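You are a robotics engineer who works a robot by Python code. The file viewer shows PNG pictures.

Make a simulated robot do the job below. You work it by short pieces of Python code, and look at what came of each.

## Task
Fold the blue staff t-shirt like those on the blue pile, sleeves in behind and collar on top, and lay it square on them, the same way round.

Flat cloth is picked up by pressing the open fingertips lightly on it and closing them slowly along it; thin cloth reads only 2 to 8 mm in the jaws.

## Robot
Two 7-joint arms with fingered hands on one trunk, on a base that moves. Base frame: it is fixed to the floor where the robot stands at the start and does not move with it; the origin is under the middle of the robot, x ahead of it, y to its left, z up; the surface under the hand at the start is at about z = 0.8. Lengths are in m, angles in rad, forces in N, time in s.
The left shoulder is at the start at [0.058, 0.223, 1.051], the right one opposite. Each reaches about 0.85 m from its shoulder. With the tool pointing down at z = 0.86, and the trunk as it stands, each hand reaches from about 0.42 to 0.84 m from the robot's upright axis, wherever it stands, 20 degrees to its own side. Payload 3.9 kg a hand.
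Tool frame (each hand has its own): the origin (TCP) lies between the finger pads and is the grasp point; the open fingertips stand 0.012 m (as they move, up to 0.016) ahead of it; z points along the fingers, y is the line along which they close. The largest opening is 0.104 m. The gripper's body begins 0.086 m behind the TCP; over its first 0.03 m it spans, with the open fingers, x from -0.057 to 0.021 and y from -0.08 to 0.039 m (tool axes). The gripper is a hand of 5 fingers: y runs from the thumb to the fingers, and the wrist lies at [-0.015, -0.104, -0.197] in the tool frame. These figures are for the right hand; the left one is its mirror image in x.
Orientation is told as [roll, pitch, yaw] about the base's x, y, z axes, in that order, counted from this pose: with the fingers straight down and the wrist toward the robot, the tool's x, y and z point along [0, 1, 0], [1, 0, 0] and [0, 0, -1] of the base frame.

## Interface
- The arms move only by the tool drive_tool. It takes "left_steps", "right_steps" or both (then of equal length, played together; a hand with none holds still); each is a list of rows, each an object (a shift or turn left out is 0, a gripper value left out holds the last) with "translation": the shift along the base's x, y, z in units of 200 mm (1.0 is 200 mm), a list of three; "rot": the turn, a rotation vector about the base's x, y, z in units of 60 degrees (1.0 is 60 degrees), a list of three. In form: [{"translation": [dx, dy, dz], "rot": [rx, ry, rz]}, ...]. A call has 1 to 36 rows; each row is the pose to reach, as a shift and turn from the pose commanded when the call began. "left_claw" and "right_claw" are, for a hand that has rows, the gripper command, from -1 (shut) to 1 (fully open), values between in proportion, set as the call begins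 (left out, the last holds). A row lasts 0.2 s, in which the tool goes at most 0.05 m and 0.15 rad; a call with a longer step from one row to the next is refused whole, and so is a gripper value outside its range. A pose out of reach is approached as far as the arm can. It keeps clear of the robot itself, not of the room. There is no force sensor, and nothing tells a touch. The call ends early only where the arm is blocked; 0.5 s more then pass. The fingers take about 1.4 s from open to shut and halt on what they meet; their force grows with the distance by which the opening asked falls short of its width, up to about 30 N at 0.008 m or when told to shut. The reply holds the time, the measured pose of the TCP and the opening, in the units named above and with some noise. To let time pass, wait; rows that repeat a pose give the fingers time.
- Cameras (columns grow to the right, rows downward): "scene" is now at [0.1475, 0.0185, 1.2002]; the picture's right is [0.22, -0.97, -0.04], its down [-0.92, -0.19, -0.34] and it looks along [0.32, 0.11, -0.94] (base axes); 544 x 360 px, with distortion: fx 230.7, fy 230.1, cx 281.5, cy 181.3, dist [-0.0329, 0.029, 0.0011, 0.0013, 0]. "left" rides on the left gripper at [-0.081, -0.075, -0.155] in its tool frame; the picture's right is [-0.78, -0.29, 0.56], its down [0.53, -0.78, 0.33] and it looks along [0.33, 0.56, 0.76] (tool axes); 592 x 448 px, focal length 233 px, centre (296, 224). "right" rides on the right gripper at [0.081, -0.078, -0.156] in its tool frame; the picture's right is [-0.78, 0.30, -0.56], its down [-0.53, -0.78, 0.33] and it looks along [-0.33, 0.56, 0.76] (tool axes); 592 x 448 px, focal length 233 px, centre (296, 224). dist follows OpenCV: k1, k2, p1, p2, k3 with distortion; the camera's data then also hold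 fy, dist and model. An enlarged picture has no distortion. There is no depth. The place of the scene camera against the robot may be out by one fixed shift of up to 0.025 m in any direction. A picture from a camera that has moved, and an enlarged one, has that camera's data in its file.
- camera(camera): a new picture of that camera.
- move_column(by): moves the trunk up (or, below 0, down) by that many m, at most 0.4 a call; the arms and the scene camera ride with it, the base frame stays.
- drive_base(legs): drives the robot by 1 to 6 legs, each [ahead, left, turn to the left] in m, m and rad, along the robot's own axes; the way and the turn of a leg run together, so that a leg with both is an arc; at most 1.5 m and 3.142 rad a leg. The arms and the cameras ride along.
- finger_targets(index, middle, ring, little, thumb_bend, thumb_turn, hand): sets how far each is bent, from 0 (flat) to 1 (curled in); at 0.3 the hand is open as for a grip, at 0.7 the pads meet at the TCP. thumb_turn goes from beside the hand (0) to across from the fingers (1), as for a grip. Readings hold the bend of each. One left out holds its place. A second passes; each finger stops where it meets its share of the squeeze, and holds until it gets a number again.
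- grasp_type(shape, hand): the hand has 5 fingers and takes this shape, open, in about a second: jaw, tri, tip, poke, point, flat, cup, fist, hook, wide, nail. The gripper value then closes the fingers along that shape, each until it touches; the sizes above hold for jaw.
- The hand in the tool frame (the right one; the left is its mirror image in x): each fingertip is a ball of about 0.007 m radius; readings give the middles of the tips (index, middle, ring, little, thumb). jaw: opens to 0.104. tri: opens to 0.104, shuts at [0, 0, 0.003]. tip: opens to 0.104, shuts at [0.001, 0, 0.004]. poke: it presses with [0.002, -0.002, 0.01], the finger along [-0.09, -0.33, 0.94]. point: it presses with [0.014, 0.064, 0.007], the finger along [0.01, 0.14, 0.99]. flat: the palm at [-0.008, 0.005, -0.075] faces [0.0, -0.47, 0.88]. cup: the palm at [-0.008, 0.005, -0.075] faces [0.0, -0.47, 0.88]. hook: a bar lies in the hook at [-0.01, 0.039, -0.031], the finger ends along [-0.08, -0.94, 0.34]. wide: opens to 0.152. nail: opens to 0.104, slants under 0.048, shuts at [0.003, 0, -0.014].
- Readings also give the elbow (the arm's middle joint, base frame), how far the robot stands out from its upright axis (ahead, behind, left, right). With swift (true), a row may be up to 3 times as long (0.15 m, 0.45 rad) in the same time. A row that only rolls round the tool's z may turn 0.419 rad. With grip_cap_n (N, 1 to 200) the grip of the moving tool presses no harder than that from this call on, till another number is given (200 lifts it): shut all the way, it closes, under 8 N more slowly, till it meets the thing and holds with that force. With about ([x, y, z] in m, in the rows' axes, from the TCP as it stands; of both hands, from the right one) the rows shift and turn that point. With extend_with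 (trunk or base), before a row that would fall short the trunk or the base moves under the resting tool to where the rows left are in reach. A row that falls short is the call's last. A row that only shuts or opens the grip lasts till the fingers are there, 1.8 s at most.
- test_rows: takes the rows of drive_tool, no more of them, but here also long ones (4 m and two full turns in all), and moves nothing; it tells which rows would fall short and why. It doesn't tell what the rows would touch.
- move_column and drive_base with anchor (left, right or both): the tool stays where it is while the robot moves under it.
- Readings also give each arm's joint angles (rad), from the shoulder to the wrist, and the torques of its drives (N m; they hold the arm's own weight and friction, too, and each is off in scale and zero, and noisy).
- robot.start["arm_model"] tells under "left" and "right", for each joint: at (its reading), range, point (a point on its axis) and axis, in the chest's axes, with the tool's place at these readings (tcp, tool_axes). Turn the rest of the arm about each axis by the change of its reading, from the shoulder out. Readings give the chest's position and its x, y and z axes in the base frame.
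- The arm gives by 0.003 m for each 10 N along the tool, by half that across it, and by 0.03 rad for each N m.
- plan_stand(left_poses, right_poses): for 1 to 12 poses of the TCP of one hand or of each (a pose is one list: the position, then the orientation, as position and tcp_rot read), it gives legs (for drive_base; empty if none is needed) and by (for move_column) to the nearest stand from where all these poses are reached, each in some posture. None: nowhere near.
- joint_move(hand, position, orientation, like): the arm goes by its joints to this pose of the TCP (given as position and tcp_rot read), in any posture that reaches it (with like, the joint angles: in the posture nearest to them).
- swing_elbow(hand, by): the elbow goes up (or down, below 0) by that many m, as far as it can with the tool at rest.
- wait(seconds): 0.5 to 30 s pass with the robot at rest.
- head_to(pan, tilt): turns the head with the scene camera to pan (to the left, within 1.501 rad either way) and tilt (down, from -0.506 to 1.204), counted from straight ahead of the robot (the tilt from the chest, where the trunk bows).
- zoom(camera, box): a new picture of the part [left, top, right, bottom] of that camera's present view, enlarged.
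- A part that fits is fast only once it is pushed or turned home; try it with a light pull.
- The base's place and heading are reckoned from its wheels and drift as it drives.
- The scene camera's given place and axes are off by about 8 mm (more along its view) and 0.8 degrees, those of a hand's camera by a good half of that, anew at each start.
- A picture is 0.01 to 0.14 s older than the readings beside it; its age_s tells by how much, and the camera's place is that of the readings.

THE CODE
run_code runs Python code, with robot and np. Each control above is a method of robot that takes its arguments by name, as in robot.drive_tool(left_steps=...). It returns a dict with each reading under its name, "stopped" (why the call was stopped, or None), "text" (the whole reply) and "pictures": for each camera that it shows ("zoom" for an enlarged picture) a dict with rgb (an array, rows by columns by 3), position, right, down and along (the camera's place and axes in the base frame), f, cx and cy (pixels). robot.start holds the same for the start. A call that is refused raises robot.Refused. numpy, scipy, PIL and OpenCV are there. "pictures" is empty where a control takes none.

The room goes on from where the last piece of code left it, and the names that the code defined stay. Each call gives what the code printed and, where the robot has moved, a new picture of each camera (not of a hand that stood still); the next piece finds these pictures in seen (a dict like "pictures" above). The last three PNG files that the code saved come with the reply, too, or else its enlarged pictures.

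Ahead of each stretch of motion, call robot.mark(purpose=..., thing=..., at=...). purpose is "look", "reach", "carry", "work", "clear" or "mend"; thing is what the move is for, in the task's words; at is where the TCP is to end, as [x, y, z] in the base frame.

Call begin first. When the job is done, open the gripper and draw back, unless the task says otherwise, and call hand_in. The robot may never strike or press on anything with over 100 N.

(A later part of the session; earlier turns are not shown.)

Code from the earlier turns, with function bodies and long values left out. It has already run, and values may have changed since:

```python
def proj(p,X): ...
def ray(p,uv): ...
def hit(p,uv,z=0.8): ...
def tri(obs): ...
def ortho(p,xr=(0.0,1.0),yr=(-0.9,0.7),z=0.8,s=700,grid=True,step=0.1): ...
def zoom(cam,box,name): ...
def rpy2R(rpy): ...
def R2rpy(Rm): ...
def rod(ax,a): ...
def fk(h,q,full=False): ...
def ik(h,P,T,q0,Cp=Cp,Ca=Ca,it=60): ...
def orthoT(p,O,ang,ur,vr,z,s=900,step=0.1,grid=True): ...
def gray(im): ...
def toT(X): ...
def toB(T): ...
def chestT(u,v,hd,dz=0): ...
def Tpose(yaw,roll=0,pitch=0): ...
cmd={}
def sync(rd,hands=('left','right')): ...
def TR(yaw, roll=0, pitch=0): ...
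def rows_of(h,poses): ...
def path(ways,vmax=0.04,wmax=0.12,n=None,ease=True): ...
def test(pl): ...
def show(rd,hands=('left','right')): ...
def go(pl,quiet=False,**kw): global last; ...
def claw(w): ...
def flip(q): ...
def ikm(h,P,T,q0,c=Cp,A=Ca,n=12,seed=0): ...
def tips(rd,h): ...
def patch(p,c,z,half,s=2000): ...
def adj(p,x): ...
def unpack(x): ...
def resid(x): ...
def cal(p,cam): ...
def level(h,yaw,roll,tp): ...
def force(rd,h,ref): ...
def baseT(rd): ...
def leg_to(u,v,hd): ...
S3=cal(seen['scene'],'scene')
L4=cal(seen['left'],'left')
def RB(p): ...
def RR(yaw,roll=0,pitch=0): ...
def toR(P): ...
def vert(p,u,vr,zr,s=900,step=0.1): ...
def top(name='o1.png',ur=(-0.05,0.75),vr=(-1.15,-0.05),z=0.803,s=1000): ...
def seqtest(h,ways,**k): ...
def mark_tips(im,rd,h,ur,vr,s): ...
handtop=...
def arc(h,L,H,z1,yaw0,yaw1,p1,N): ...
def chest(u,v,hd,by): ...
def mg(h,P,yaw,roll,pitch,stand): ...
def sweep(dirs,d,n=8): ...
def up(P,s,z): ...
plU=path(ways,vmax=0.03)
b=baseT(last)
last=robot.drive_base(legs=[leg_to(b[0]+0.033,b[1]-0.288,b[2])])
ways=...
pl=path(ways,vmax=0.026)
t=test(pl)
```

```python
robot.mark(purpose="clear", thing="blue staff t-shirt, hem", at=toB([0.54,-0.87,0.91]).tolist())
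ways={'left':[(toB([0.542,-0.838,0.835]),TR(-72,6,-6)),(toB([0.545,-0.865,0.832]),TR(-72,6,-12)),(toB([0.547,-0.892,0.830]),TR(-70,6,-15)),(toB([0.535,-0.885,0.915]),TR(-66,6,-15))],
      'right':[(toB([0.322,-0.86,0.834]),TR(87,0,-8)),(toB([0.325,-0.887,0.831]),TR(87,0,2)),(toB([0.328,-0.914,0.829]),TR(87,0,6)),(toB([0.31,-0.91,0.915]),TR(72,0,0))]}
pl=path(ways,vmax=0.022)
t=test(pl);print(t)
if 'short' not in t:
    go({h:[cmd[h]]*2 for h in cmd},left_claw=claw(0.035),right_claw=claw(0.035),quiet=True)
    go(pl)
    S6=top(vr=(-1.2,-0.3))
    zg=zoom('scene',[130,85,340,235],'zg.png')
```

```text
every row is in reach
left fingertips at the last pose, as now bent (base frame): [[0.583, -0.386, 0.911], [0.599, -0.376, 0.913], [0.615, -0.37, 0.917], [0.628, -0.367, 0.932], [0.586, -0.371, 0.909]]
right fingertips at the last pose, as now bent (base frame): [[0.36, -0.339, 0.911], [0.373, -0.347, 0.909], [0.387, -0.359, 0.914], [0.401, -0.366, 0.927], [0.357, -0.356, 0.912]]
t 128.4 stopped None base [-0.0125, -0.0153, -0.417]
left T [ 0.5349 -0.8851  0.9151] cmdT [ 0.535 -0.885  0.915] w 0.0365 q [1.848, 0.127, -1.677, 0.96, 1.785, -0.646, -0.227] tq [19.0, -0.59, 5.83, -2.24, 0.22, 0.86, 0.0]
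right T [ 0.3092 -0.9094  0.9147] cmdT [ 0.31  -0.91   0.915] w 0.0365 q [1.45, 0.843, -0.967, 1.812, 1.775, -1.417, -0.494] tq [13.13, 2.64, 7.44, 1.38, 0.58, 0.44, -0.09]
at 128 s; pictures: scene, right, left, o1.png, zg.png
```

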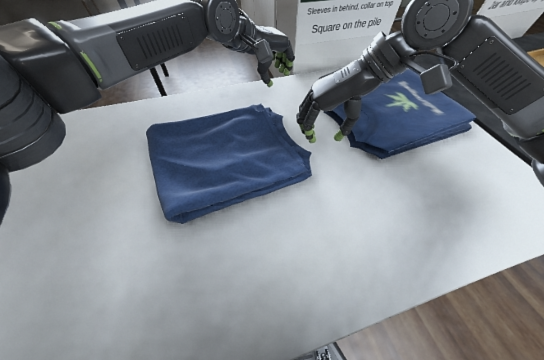

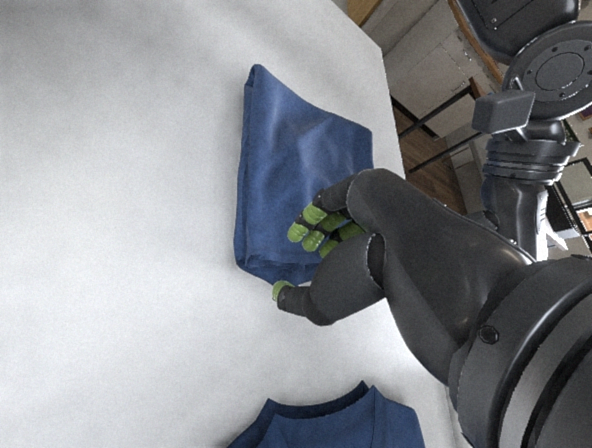

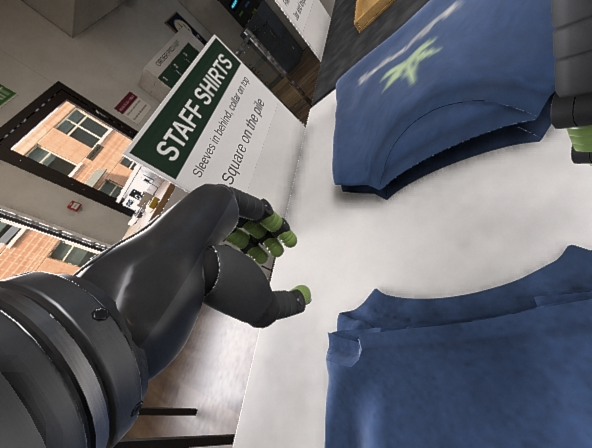

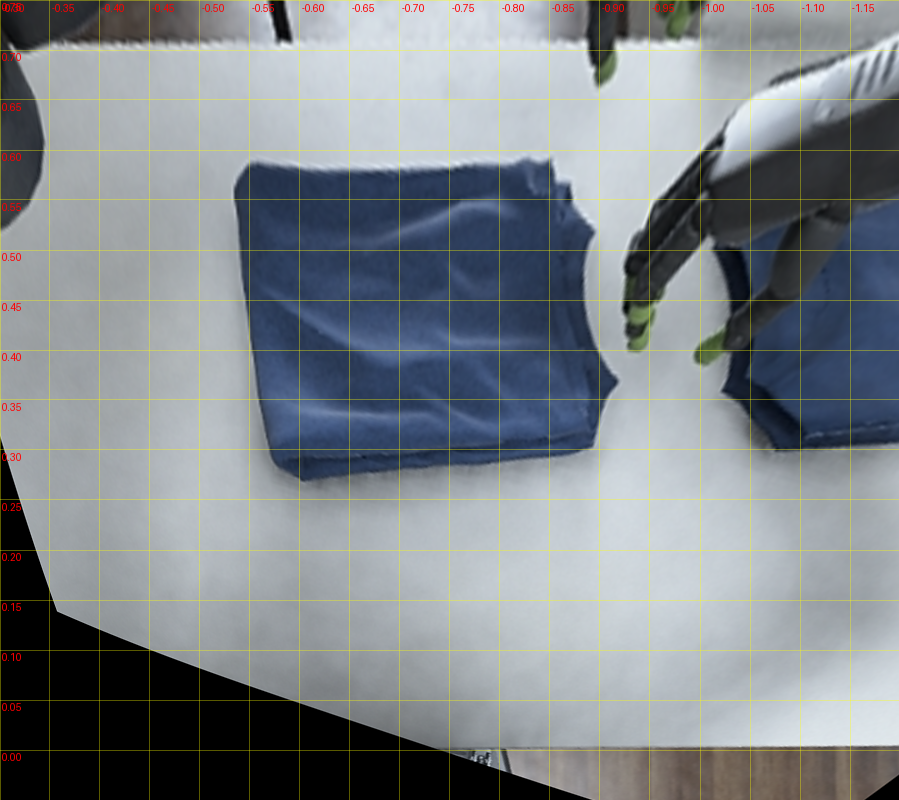

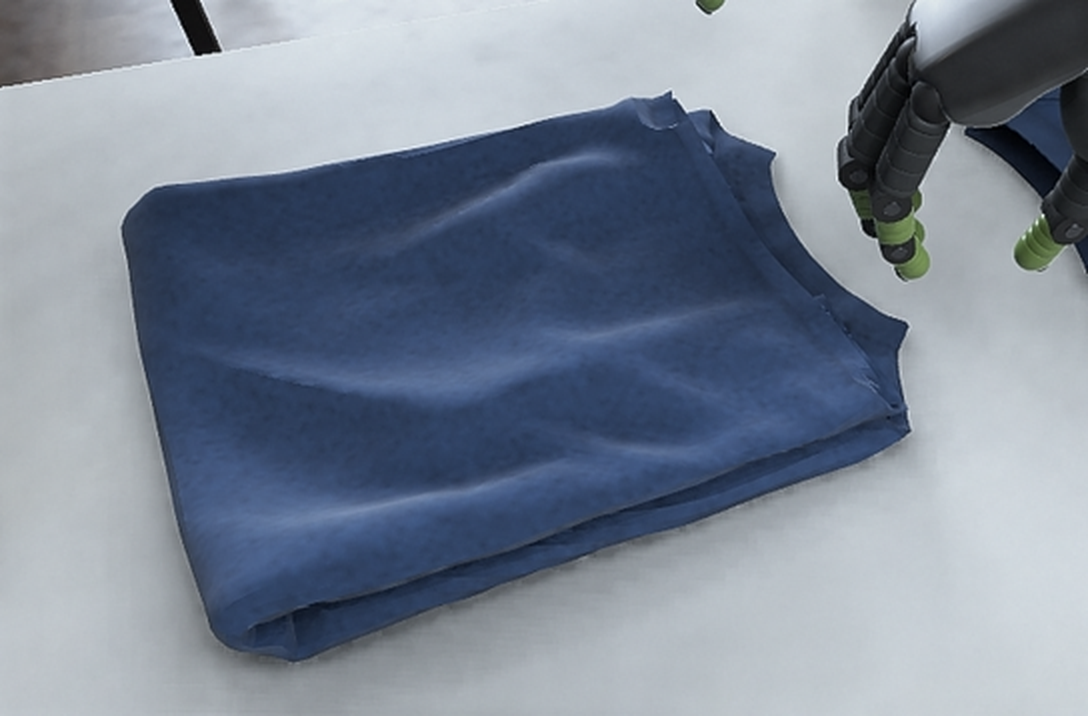

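```python
Ob=np.array([-0.269,-0.0873])
orthoT(L4,Ob,0.008,(-0.2,0.45),(-0.35,0.4),0.15,1000,0.05).save('o1.png')
orthoT(S3,Ob,0.008,(-0.2,0.45),(-0.35,0.4),0.15,1000,0.05).save('o2.png')
for stand in((-0.14,-0.68,-10,0),(-0.14,-0.60,-20,0),(-0.14,-0.55,-25,0),(-0.14,-0.50,-25,0)):
    print('K4',stand,[mg('left',[0.525,-0.565,0.812],y,0,0,stand) for y in(-85,-70)],[mg('right',[0.305,-0.595,0.812],y,0,0,stand) for y in(95,80,65)])
for stand in((-0.14,-1.0,-20,0),(-0.14,-1.05,-20,0),(-0.14,-1.0,-28,0),(-0.14,-1.05,-28,0),(-0.14,-1.0,-35,0),(-0.14,-1.05,-35,0)):
    print('K7',stand,[mg('left',[0.565,-1.335,0.87],y,ro,p,stand) for y,ro,p in((-80,0,0),(-70,0,0),(-70,15,0),(-70,15,-15))],[mg('left',[0.57,-1.385,0.865],y,ro,p,stand) for y,ro,p in((-70,15,-15),(-65,15,-25))],[mg('right',[0.35,-1.36,0.87],y,ro,p,stand) for y,ro,p in((90,0,0),(90,0,-20),(75,0,-15),(90,-15,-15))])
```

```text
K4 (-0.14, -0.68, -10, 0) [78, 95] [46, 50, 51]
K4 (-0.14, -0.6, -20, 0) [89, 103] [44, 50, 52]
K4 (-0.14, -0.55, -25, 0) [93, 101] [44, 50, 54]
K4 (-0.14, -0.5, -25, 0) [96, 100] [54, 62, 66]
K7 (-0.14, -1.0, -20, 0) [-1, -1, -1, 22] [-1, -1] [34, 24, 54, 57]
K7 (-0.14, -1.05, -20, 0) [-1, -1, -1, 50] [-1, 39] [41, 36, 63, 68]
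K7 (-0.14, -1.0, -28, 0) [-1, -1, -1, 59] [-1, 46] [28, -1, 46, 49]
K7 (-0.14, -1.05, -28, 0) [-1, -1, 57, 77] [57, 67] [36, 26, 57, 59]
K7 (-0.14, -1.0, -35, 0) [-1, -1, 61, 82] [61, 71] [-1, -1, 38, 41]
K7 (-0.14, -1.05, -35, 0) [45, 65, 82, 91] [81, 89] [30, -1, 50, 52]
at 128 s; pictures: o1.png, o2.png
```

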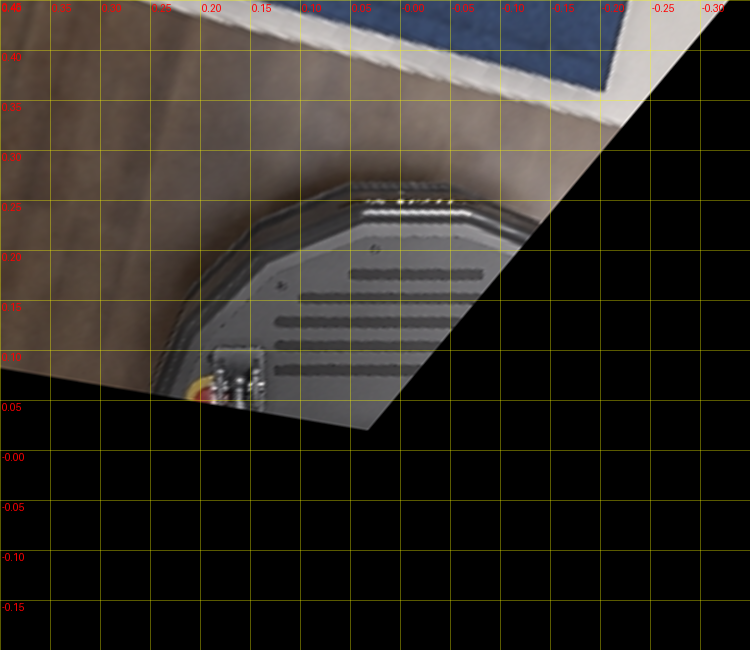

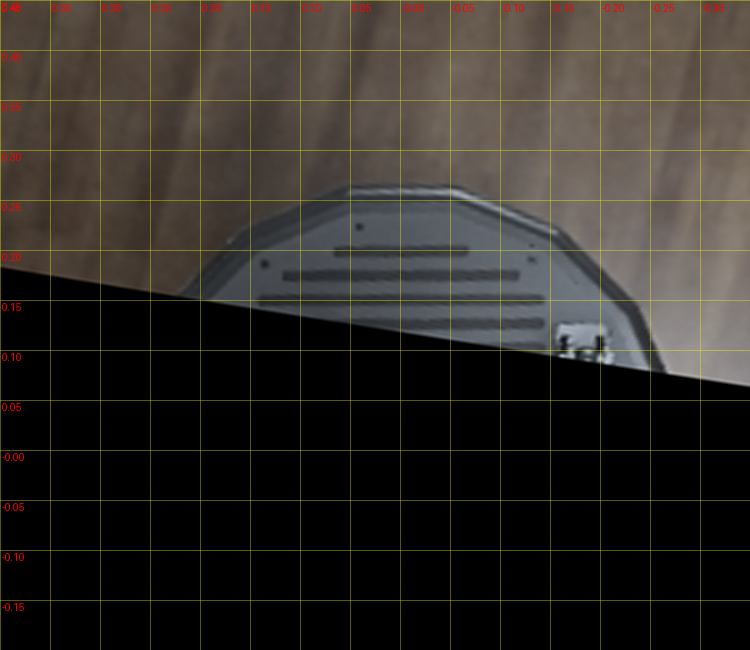

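```python
zpl=cal(zoom('left',[310,0,592,213],'zl.png'),'left')
zpr=cal(zoom('right',[220,340,440,448],'zr.png'),'right')
zps=cal(zoom('scene',[310,55,490,174],'zg.png'),'scene')
```

```text
at 128 s; pictures: zl.png, zr.png, zg.png
```

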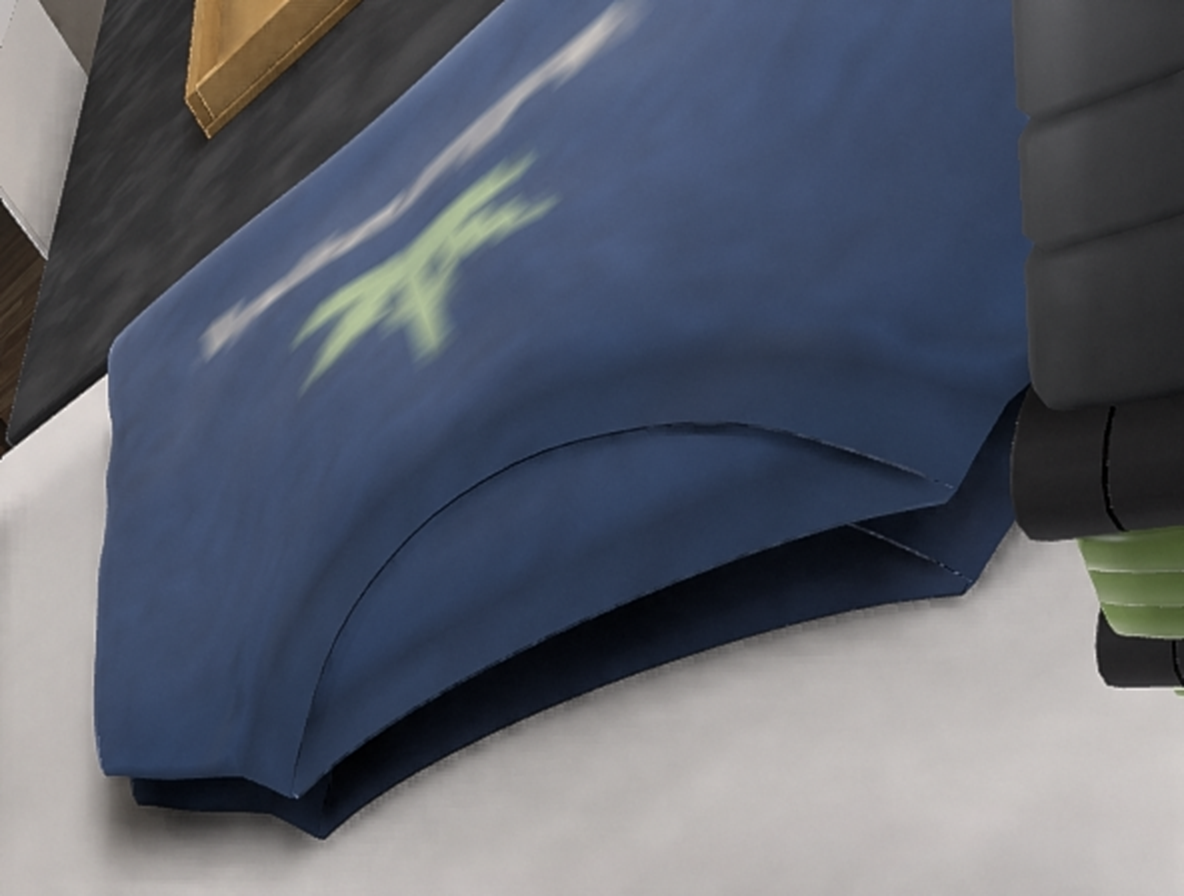

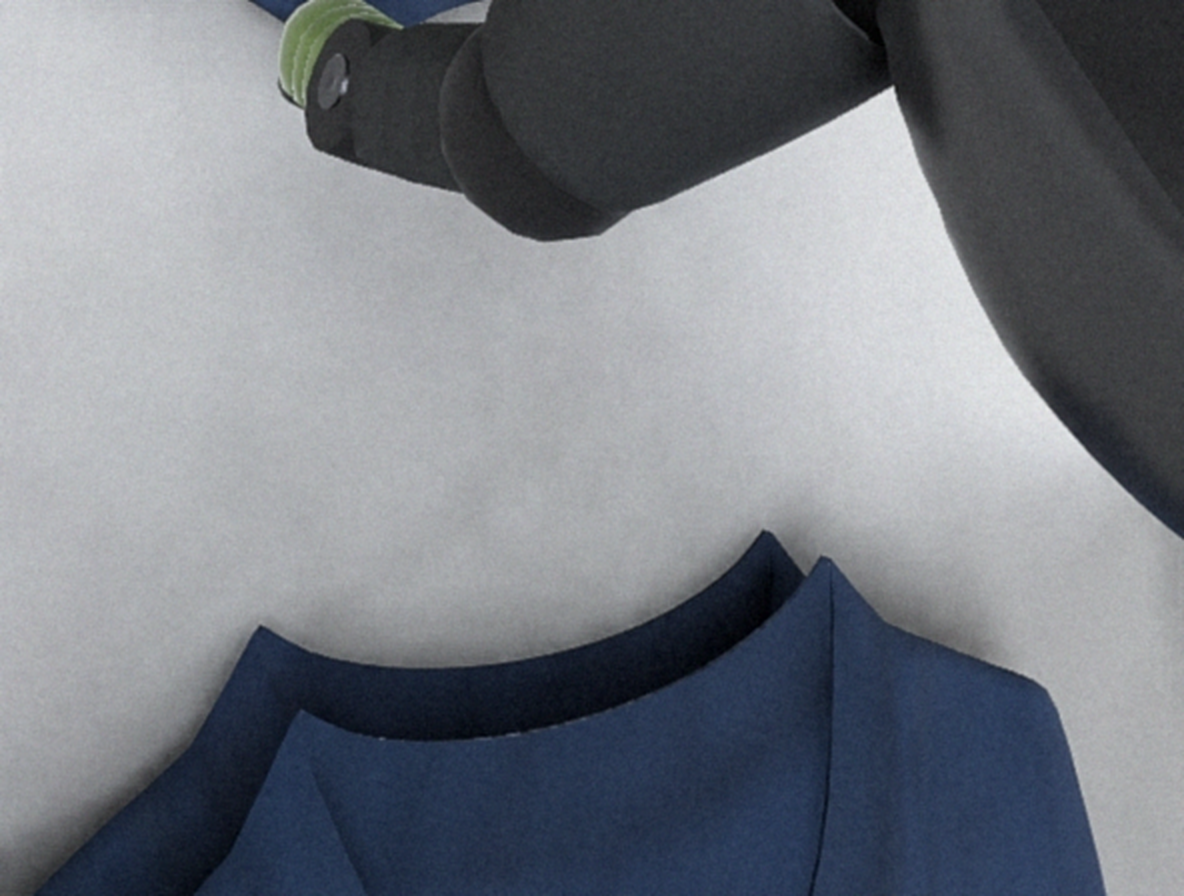

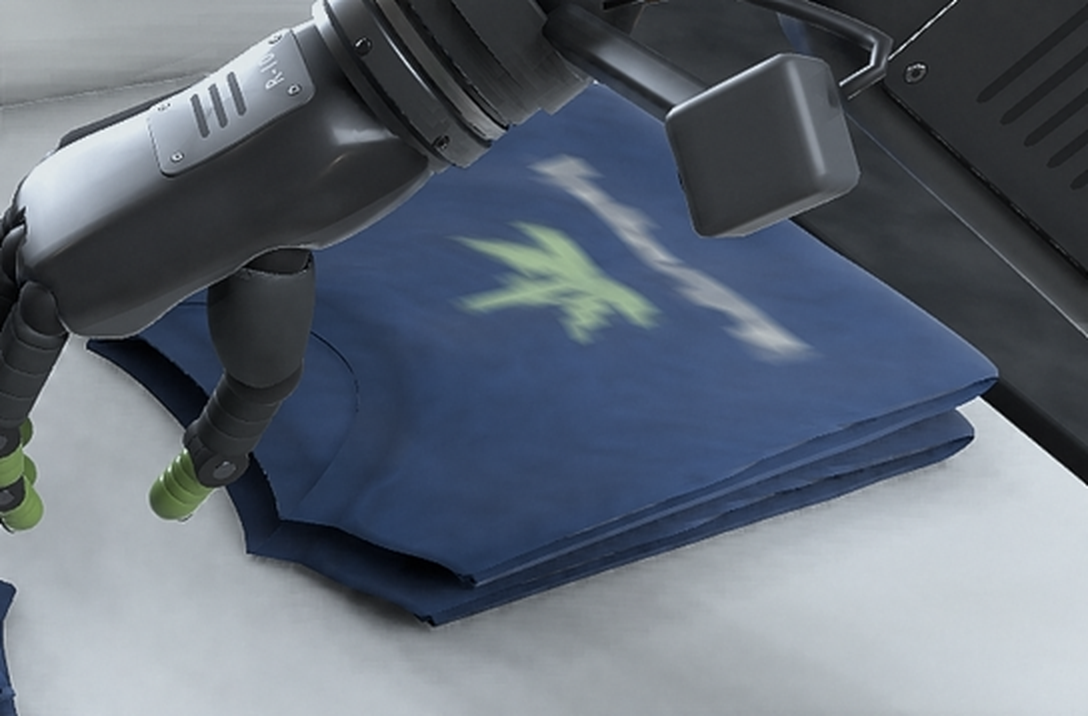

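```python
def T3(name,o):
    X,res=tri([(p,(u/2,v/2)) for p,(u,v) in o]);print(name,toT(X).round(4),np.round(res,4));return toT(X)
pile={}
pile['tipFar']=T3('top far tip',[(zpl,(296,798)),(zpr,(825,556))])
pile['tipNear']=T3('top near tip',[(zpl,(947,502)),(zpr,(301,710)),(zps,(279,520))])
T3('low far tip',[(zpl,(324,838)),(zpr,(766,530)),(zps,(87,345))])
T3('low near tip',[(zpl,(966,594)),(zpr,(260,626)),(zps,(246,552))])
pile['shFar']=T3('top far shoulder',[(zpl,(104,773)),(zpr,(1046,688))])
T3('leaf tip',[(zpl,(428,358)),(zps,(462,305))])
T3('text far',[(zpl,(212,340)),(zps,(555,165))])
T3('text near',[(zpl,(622,12)),(zps,(785,350))])
for z in(0.825,0.835,0.845): print(z,'near sh',toT(hit(zps,(474/2,582/2),z)).round(3),'near fold',toT(hit(zps,(997/2,375/2),z)).round(3),'far fold',toT(hit(zpl,(110/2,350/2),z)).round(3))
```

```text
top far tip [ 0.5007 -1.0169  0.8208] [0.0007 0.0007]
top near tip [ 0.3574 -1.033   0.8191] [0.0018 0.0015 0.0006]
low far tip [ 0.5014 -1.014   0.8024] [0.0008 0.001  0.001 ]
low near tip [ 0.3583 -1.0238  0.8007] [0.0015 0.002  0.001 ]
top far shoulder [ 0.5633 -1.046   0.8344] [0.0009 0.0009]
leaf tip [ 0.4475 -1.1747  0.8314] [0.0003 0.0003]
text far [ 0.532  -1.2849  0.8329] [0.0001 0.0001]
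text near [ 0.373  -1.2944  0.8359] [0.0004 0.0004]
0.825 near sh [ 0.299 -1.086  0.825] near fold [ 0.339 -1.394  0.825] far fold [ 0.602 -1.371  0.825]
0.835 near sh [ 0.293 -1.077  0.835] near fold [ 0.332 -1.377  0.835] far fold [ 0.592 -1.345  0.835]
0.845 near sh [ 0.286 -1.068  0.845] near fold [ 0.324 -1.36   0.845] far fold [ 0.582 -1.318  0.845]
at 128 s; pictures: none, as the robot has not moved
```

```python
robot.mark(purpose="reach", thing="folded blue staff t-shirt, corners of its folded end", at=toB([0.52,-0.565,0.812]).tolist())
stand=(-0.17,-0.62,-27,0)
print([mg('left',[0.525,-0.565,0.812],y,0,0,stand) for y in(-85,-70)],[mg('right',[0.305,-0.595,0.812],y,0,0,stand) for y in(95,80,65)])
print([mg('left',[0.49,-0.59,1.15],y,ro,p,stand) for y,ro,p in((-80,0,0),(-75,15,-15),(-70,15,-30))],[mg('right',[0.27,-0.615,1.15],y,ro,p,stand) for y,ro,p in((85,0,0),(80,0,-20),(75,-15,-25),(75,-25,-35))])
print([mg('left',[0.50,-0.69,1.05],y,ro,p,stand) for y,ro,p in((-80,0,0),(-75,15,-15),(-70,15,-30))],[mg('right',[0.28,-0.715,1.05],y,ro,p,stand) for y,ro,p in((85,0,0),(80,0,-20),(75,-15,-25),(75,-25,-35))])
```

```text
[85, 98] [14, 22, 27]
[38, 74, 87] [13, 33, 48, 59]
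[65, 96, 79] [42, 59, 76, 59]
at 128 s; pictures: none, as the robot has not moved
```

```python
last=robot.drive_base(legs=[leg_to(-0.175,-0.59,-26)]);sync(last);show(last);print(baseT(last))
S6=top(vr=(-1.45,-0.35),z=0.815)
```

```text
t 130.4 stopped None base [-0.0254, 0.0865, -0.706]
left T [ 0.412  -0.9782  0.9148] cmdT [ 0.412  -0.9782  0.9148] w 0.0365 q [1.852, 0.127, -1.684, 0.963, 1.778, -0.641, -0.209] tq [18.45, -0.94, 5.84, -2.21, 0.19, 0.84, 0.0]
right T [ 0.1891 -0.9369  0.9152] cmdT [ 0.1891 -0.9369  0.9152] w 0.0365 q [1.45, 0.841, -0.967, 1.81, 1.777, -1.419, -0.496] tq [12.99, 1.85, 7.27, 1.37, 0.54, 0.48, -0.08]
(np.float64(-0.1736445500243887), np.float64(-0.5875962731730243), np.float64(-26.150820336236116))
at 130 s; pictures: scene, right, left, o1.png
```

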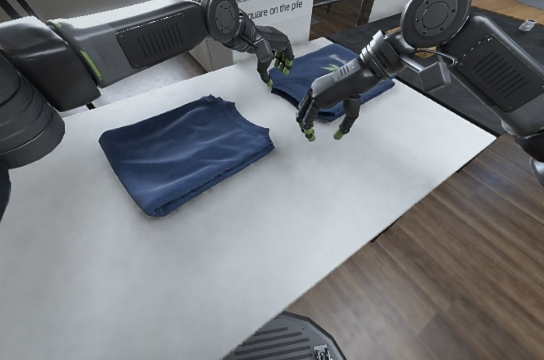

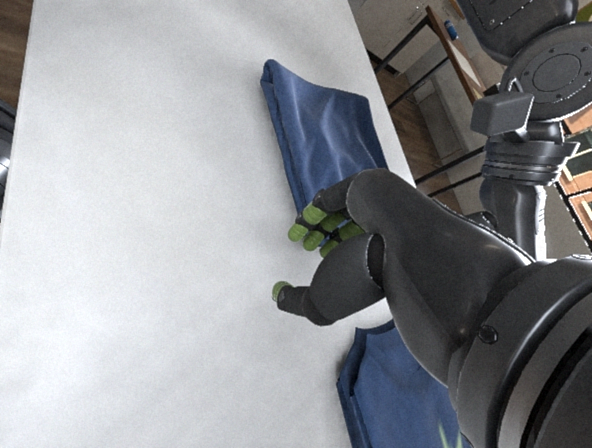

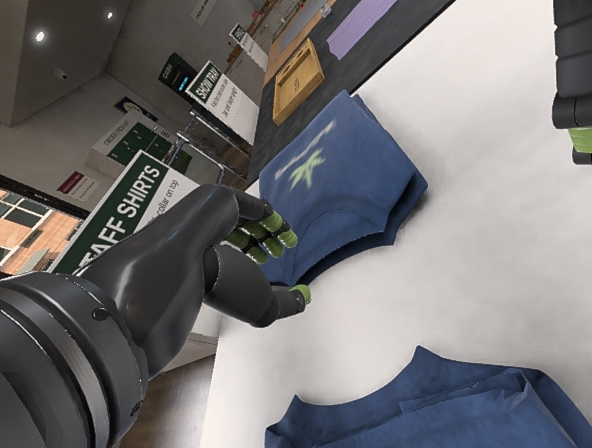

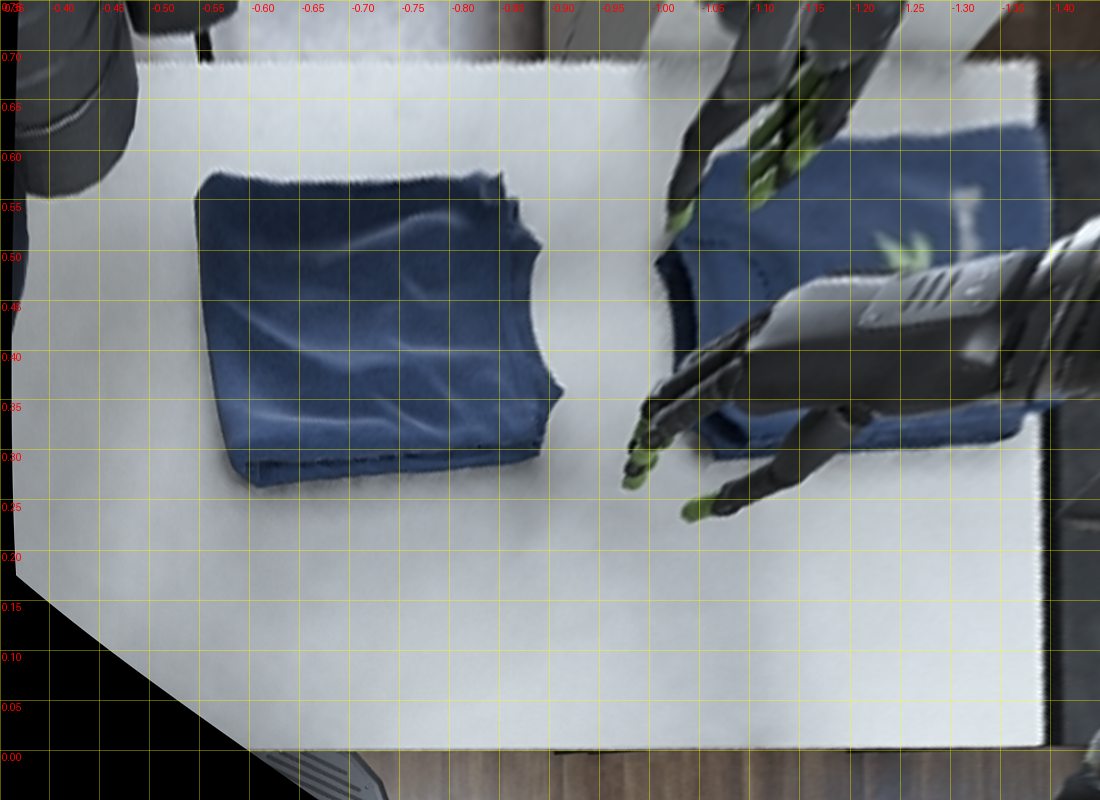

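```python
RL4=TR(-82,0,-3.5);RR4=TR(90,0,2.0)
PL4=np.array([0.520,-0.565,0.862]);PR4=np.array([0.306,-0.589,0.862])
ways={'left':[(toB([0.50,-0.65,0.90]),TR(-82,1,-6)),(toB(PL4),RL4)],'right':[(toB([0.285,-0.665,0.90]),TR(84,0,1)),(toB(PR4),RR4)]}
pl=path(ways,vmax=0.042)
t=test({h:p+[(p[-1][0]-[0,0,0.05],p[-1][1])] for h,p in pl.items()});print(t)
if 'short' not in t:
    go(pl,left_claw=claw(0.048),right_claw=claw(0.048))
    handtop('left',PL4,'o1.png',z=0.812);handtop('right',PR4,'o2.png',z=0.812)
```

```text
every row is in reach
left fingertips at the last pose, as now bent (base frame): [[0.643, -0.087, 0.81], [0.66, -0.087, 0.81], [0.677, -0.09, 0.814], [0.691, -0.093, 0.826], [0.655, -0.038, 0.808]]
right fingertips at the last pose, as now bent (base frame): [[0.439, -0.008, 0.807], [0.456, -0.012, 0.807], [0.472, -0.016, 0.811], [0.487, -0.017, 0.823], [0.432, -0.058, 0.81]]
t 133.8 stopped None base [-0.0254, 0.0865, -0.706]
left T [ 0.5195 -0.5646  0.8623] cmdT [ 0.52  -0.565  0.862] w 0.0477 q [1.754, 0.991, -1.58, 1.234, 2.093, -1.065, -0.864] tq [14.71, -0.71, 6.76, -0.99, 0.68, 0.52, 0.04]
right T [ 0.3054 -0.5882  0.8628] cmdT [ 0.306 -0.589  0.862] w 0.047 q [1.676, -0.155, -1.422, 1.143, 1.871, -1.236, -0.794] tq [15.48, 0.21, 7.42, 1.72, 0.61, 0.37, -0.03]
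at 134 s; pictures: scene, right, left, o1.png, o2.png
```

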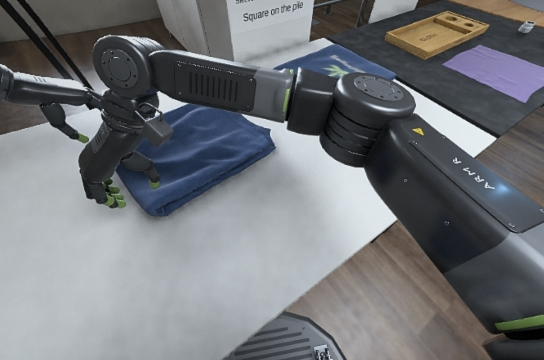

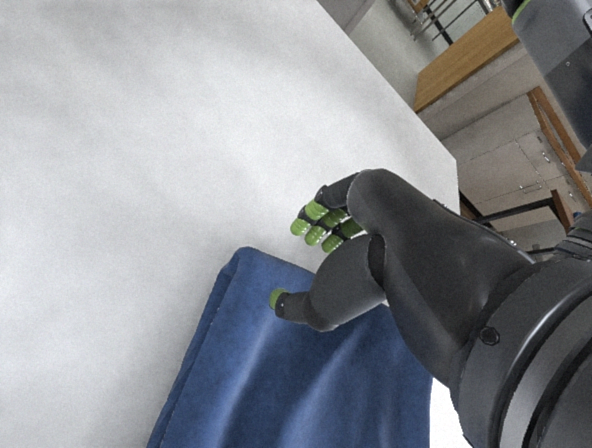

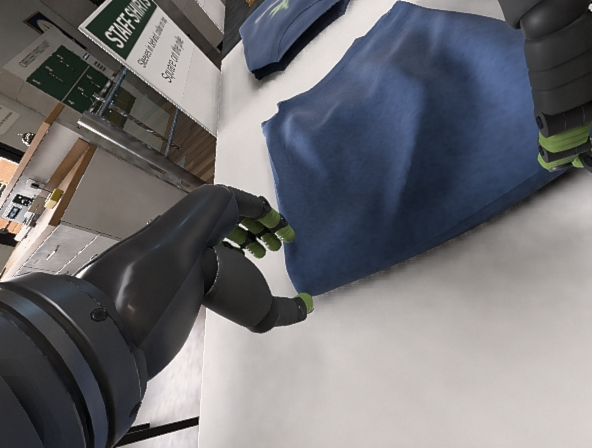

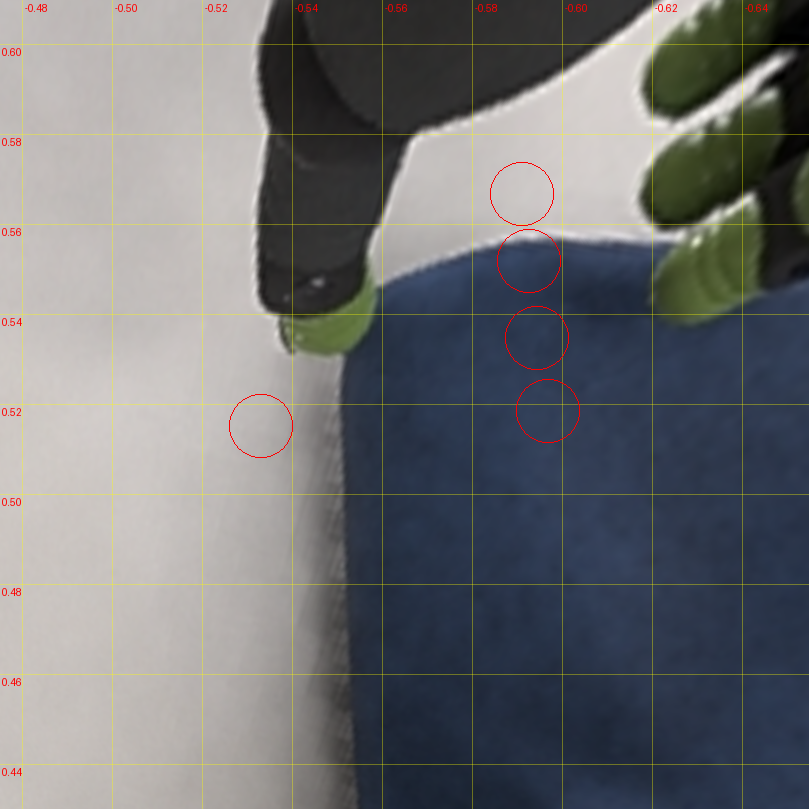

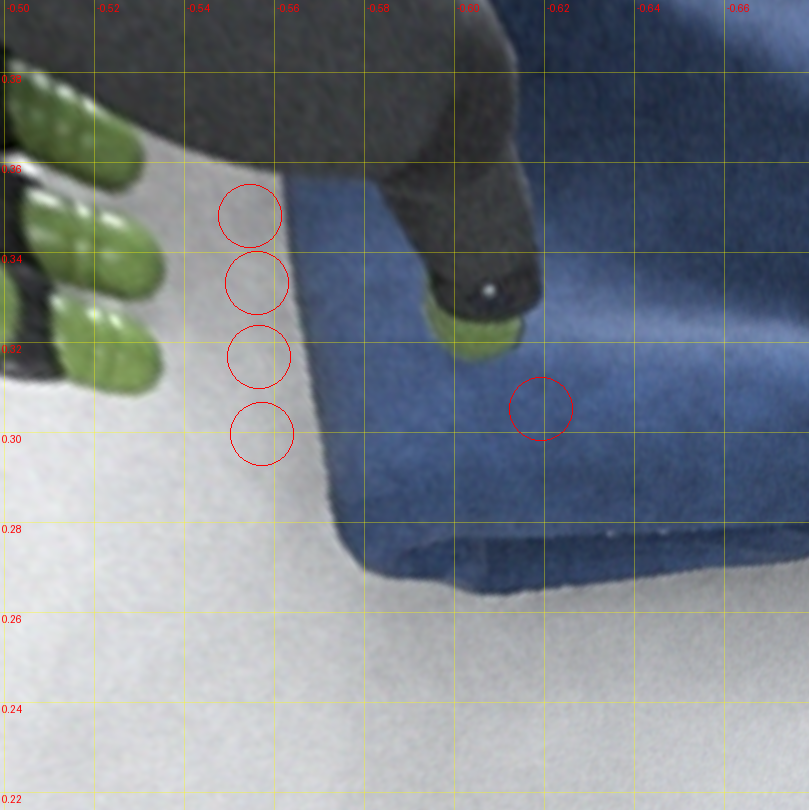

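```python
robot.mark(purpose="work", thing="folded blue staff t-shirt, pinch its folded end", at=toB([0.524,-0.58,0.812]).tolist())
ref=last
PL4=np.array([0.522,-0.567,0.8118]);PR4=np.array([0.300,-0.587,0.8118])
rd=go(path({'left':[(toB(PL4),RL4)],'right':[(toB(PR4),RR4)]},vmax=0.013))
for h in('left','right'):print(force(rd,h,ref),(tips(rd,h)[:,2]-0.007).round(4))
zl=zoom('left',[220,150,440,316],'zl.png');zr=zoom('right',[180,170,380,320],'zr.png')
```

```text
t 135.3 stopped None base [-0.0254, 0.0865, -0.706]
left T [ 0.5214 -0.5664  0.8159] cmdT [ 0.522  -0.567   0.8118] w 0.0477 q [1.649, 0.974, -1.566, 1.204, 2.103, -0.988, -0.932] tq [11.62, -0.56, 4.75, -1.01, 0.13, 0.05, -0.14]
right T [ 0.2993 -0.5854  0.8177] cmdT [ 0.3    -0.587   0.8118] w 0.049 q [1.635, -0.147, -1.524, 1.162, 1.878, -1.138, -0.817] tq [11.35, -0.21, 2.75, 0.86, -0.11, -0.11, -0.14]
(array([0.55, 0.01, 0.4 , 0.01, 0.09, 0.06, 0.01]), array([-3.09,  0.15, -2.01, -0.02, -0.55, -0.47, -0.18])) [0.8073 0.8067 0.8113 0.8231 0.8045]
(array([ 0.36, -0.04,  0.37,  0.04,  0.07,  0.06,  0.01]), array([-4.13, -0.42, -4.67, -0.86, -0.72, -0.48, -0.11])) [0.8056 0.8057 0.81   0.8217 0.8089]
at 135 s; pictures: scene, right, left, zl.png, zr.png
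```

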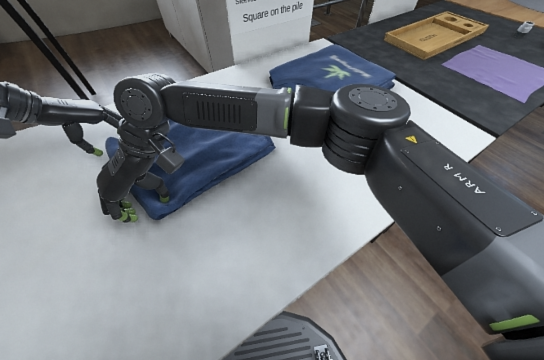

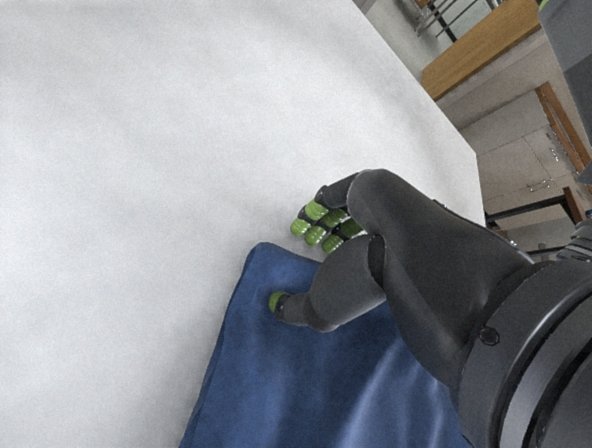

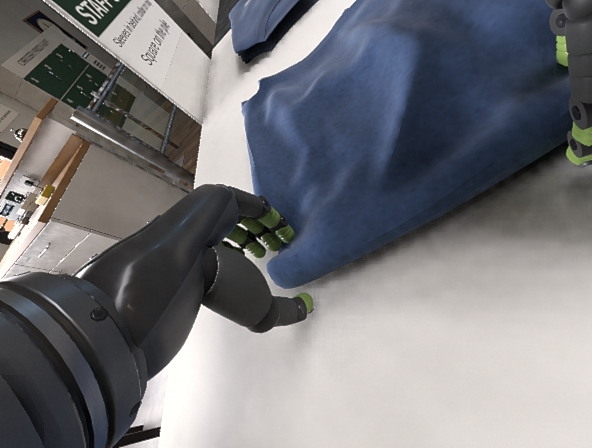

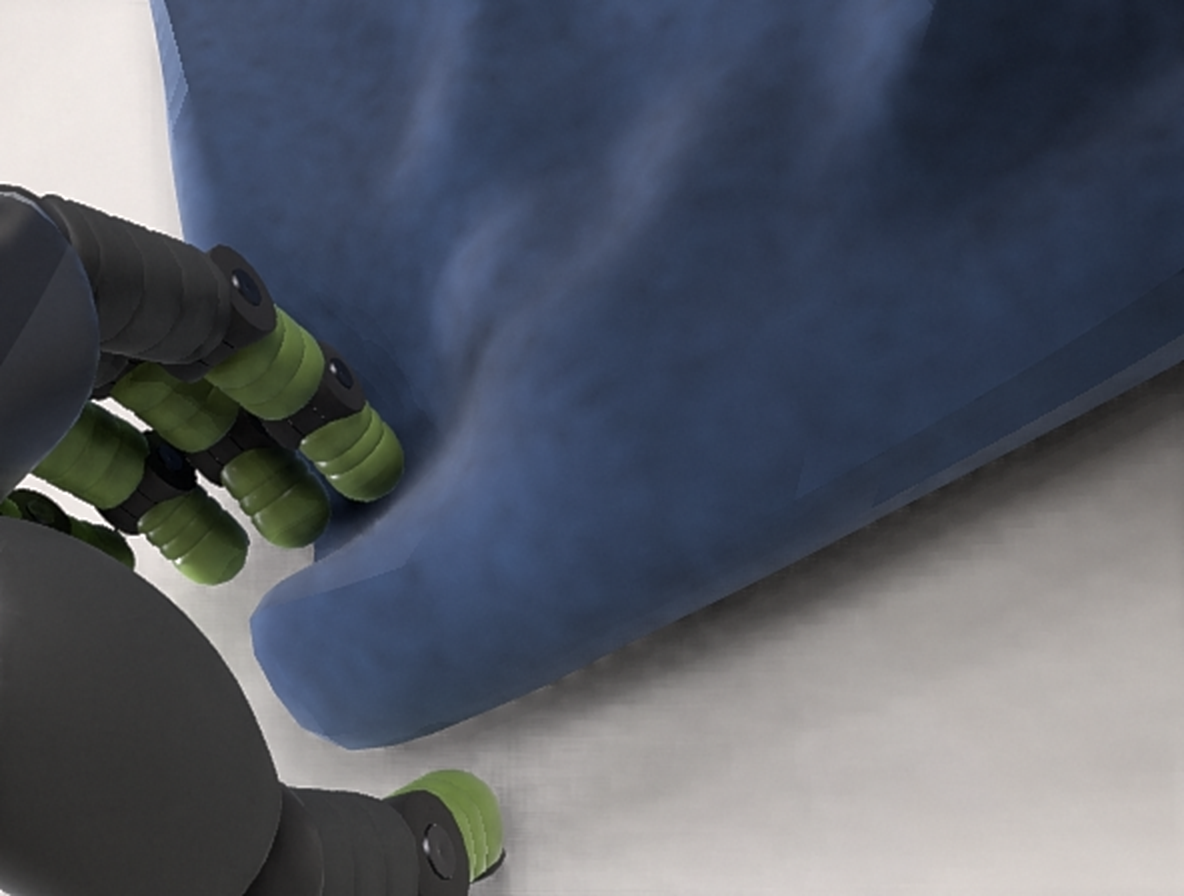

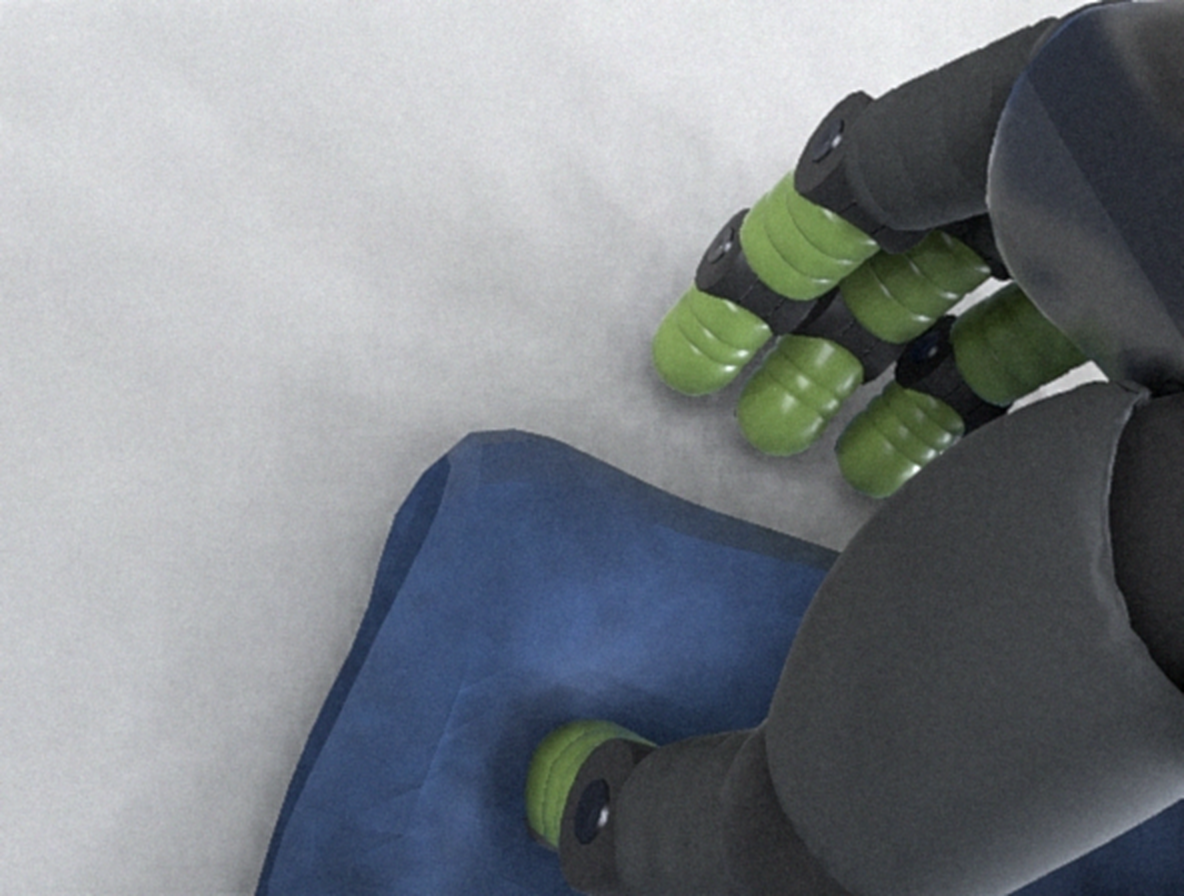

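```python
RL4=TR(-82,0,-6.5);RR4=TR(90,0,6.5)
PL4=np.array([0.522,-0.567,0.8120]);PR4=np.array([0.300,-0.587,0.8130])
rd=go({'left':[(toB(PL4),RL4)],'right':[(toB(PR4),RR4)]})
for h in('left','right'):print(force(rd,h,ref),(tips(rd,h)[:,2]-0.007).round(4))
pl=sweep({'left':1,'right':-1},0.014,n=9)
rd=go(pl,left_claw=-1,right_claw=-1,grip_cap_n=7)
print(rd['left_fingertips'],rd['right_fingertips'])
zl=zoom('left',[220,150,440,316],'zl.png');zr=zoom('right',[180,170,380,320],'zr.png')
```

```text
t 136.0 stopped None base [-0.0254, 0.0865, -0.706]
left T [ 0.5217 -0.566   0.8156] cmdT [ 0.522 -0.567  0.812] w 0.0477 q [1.623, 0.991, -1.538, 1.208, 2.14, -0.974, -0.977] tq [11.87, -0.73, 3.58, -0.86, 0.14, 0.12, -0.01]
right T [ 0.3    -0.5865  0.8159] cmdT [ 0.3   -0.587  0.813] w 0.0483 q [1.667, -0.183, -1.552, 1.14, 1.854, -1.171, -0.782] tq [12.54, 0.42, 5.45, 1.61, 0.28, 0.2, -0.01]
(array([0.55, 0.01, 0.41, 0.02, 0.1 , 0.06, 0.01]), array([-2.84, -0.02, -3.18,  0.13, -0.54, -0.4 , -0.05])) [0.8084 0.8079 0.8124 0.8243 0.8028]
(array([ 0.36, -0.03,  0.36,  0.03,  0.06,  0.05,  0.01]), array([-2.94,  0.21, -1.97, -0.11, -0.33, -0.17,  0.02])) [0.8014 0.8013 0.8056 0.8172 0.8099]
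t 138.7 stopped None base [-0.0254, 0.0865, -0.706]
left T [ 0.5236 -0.5812  0.8169] cmdT [ 0.5239 -0.5809  0.812 ] w 0.0064 q [1.623, 0.956, -1.536, 1.19, 2.131, -0.965, -0.96] tq [10.88, 0.36, 3.75, -1.09, -0.09, 0.07, -0.17]
right T [ 0.2994 -0.5996  0.8173] cmdT [ 0.3   -0.601  0.813] w 0.0029 q [1.663, -0.148, -1.543, 1.166, 1.852, -1.178, -0.792] tq [12.45, 0.62, 4.23, 0.96, 0.04, -0.06, -0.08]
[[-0.006, 0.013, 0.0044], [0.0115, 0.0083, 0.0047], [0.0279, 0.0045, -0.0005], [0.043, 0.0057, -0.0118], [-0.0001, -0.011, 0.003]] [[0.0076, 0.0024, 0.004], [-0.0112, 0.002, 0.0039], [-0.0269, 0.0014, 0.0], [-0.0431, 0.0022, -0.0124], [-0.0011, -0.0222, 0.0042]]
at 139 s; pictures: scene, right, left, zl.png, zr.png
```

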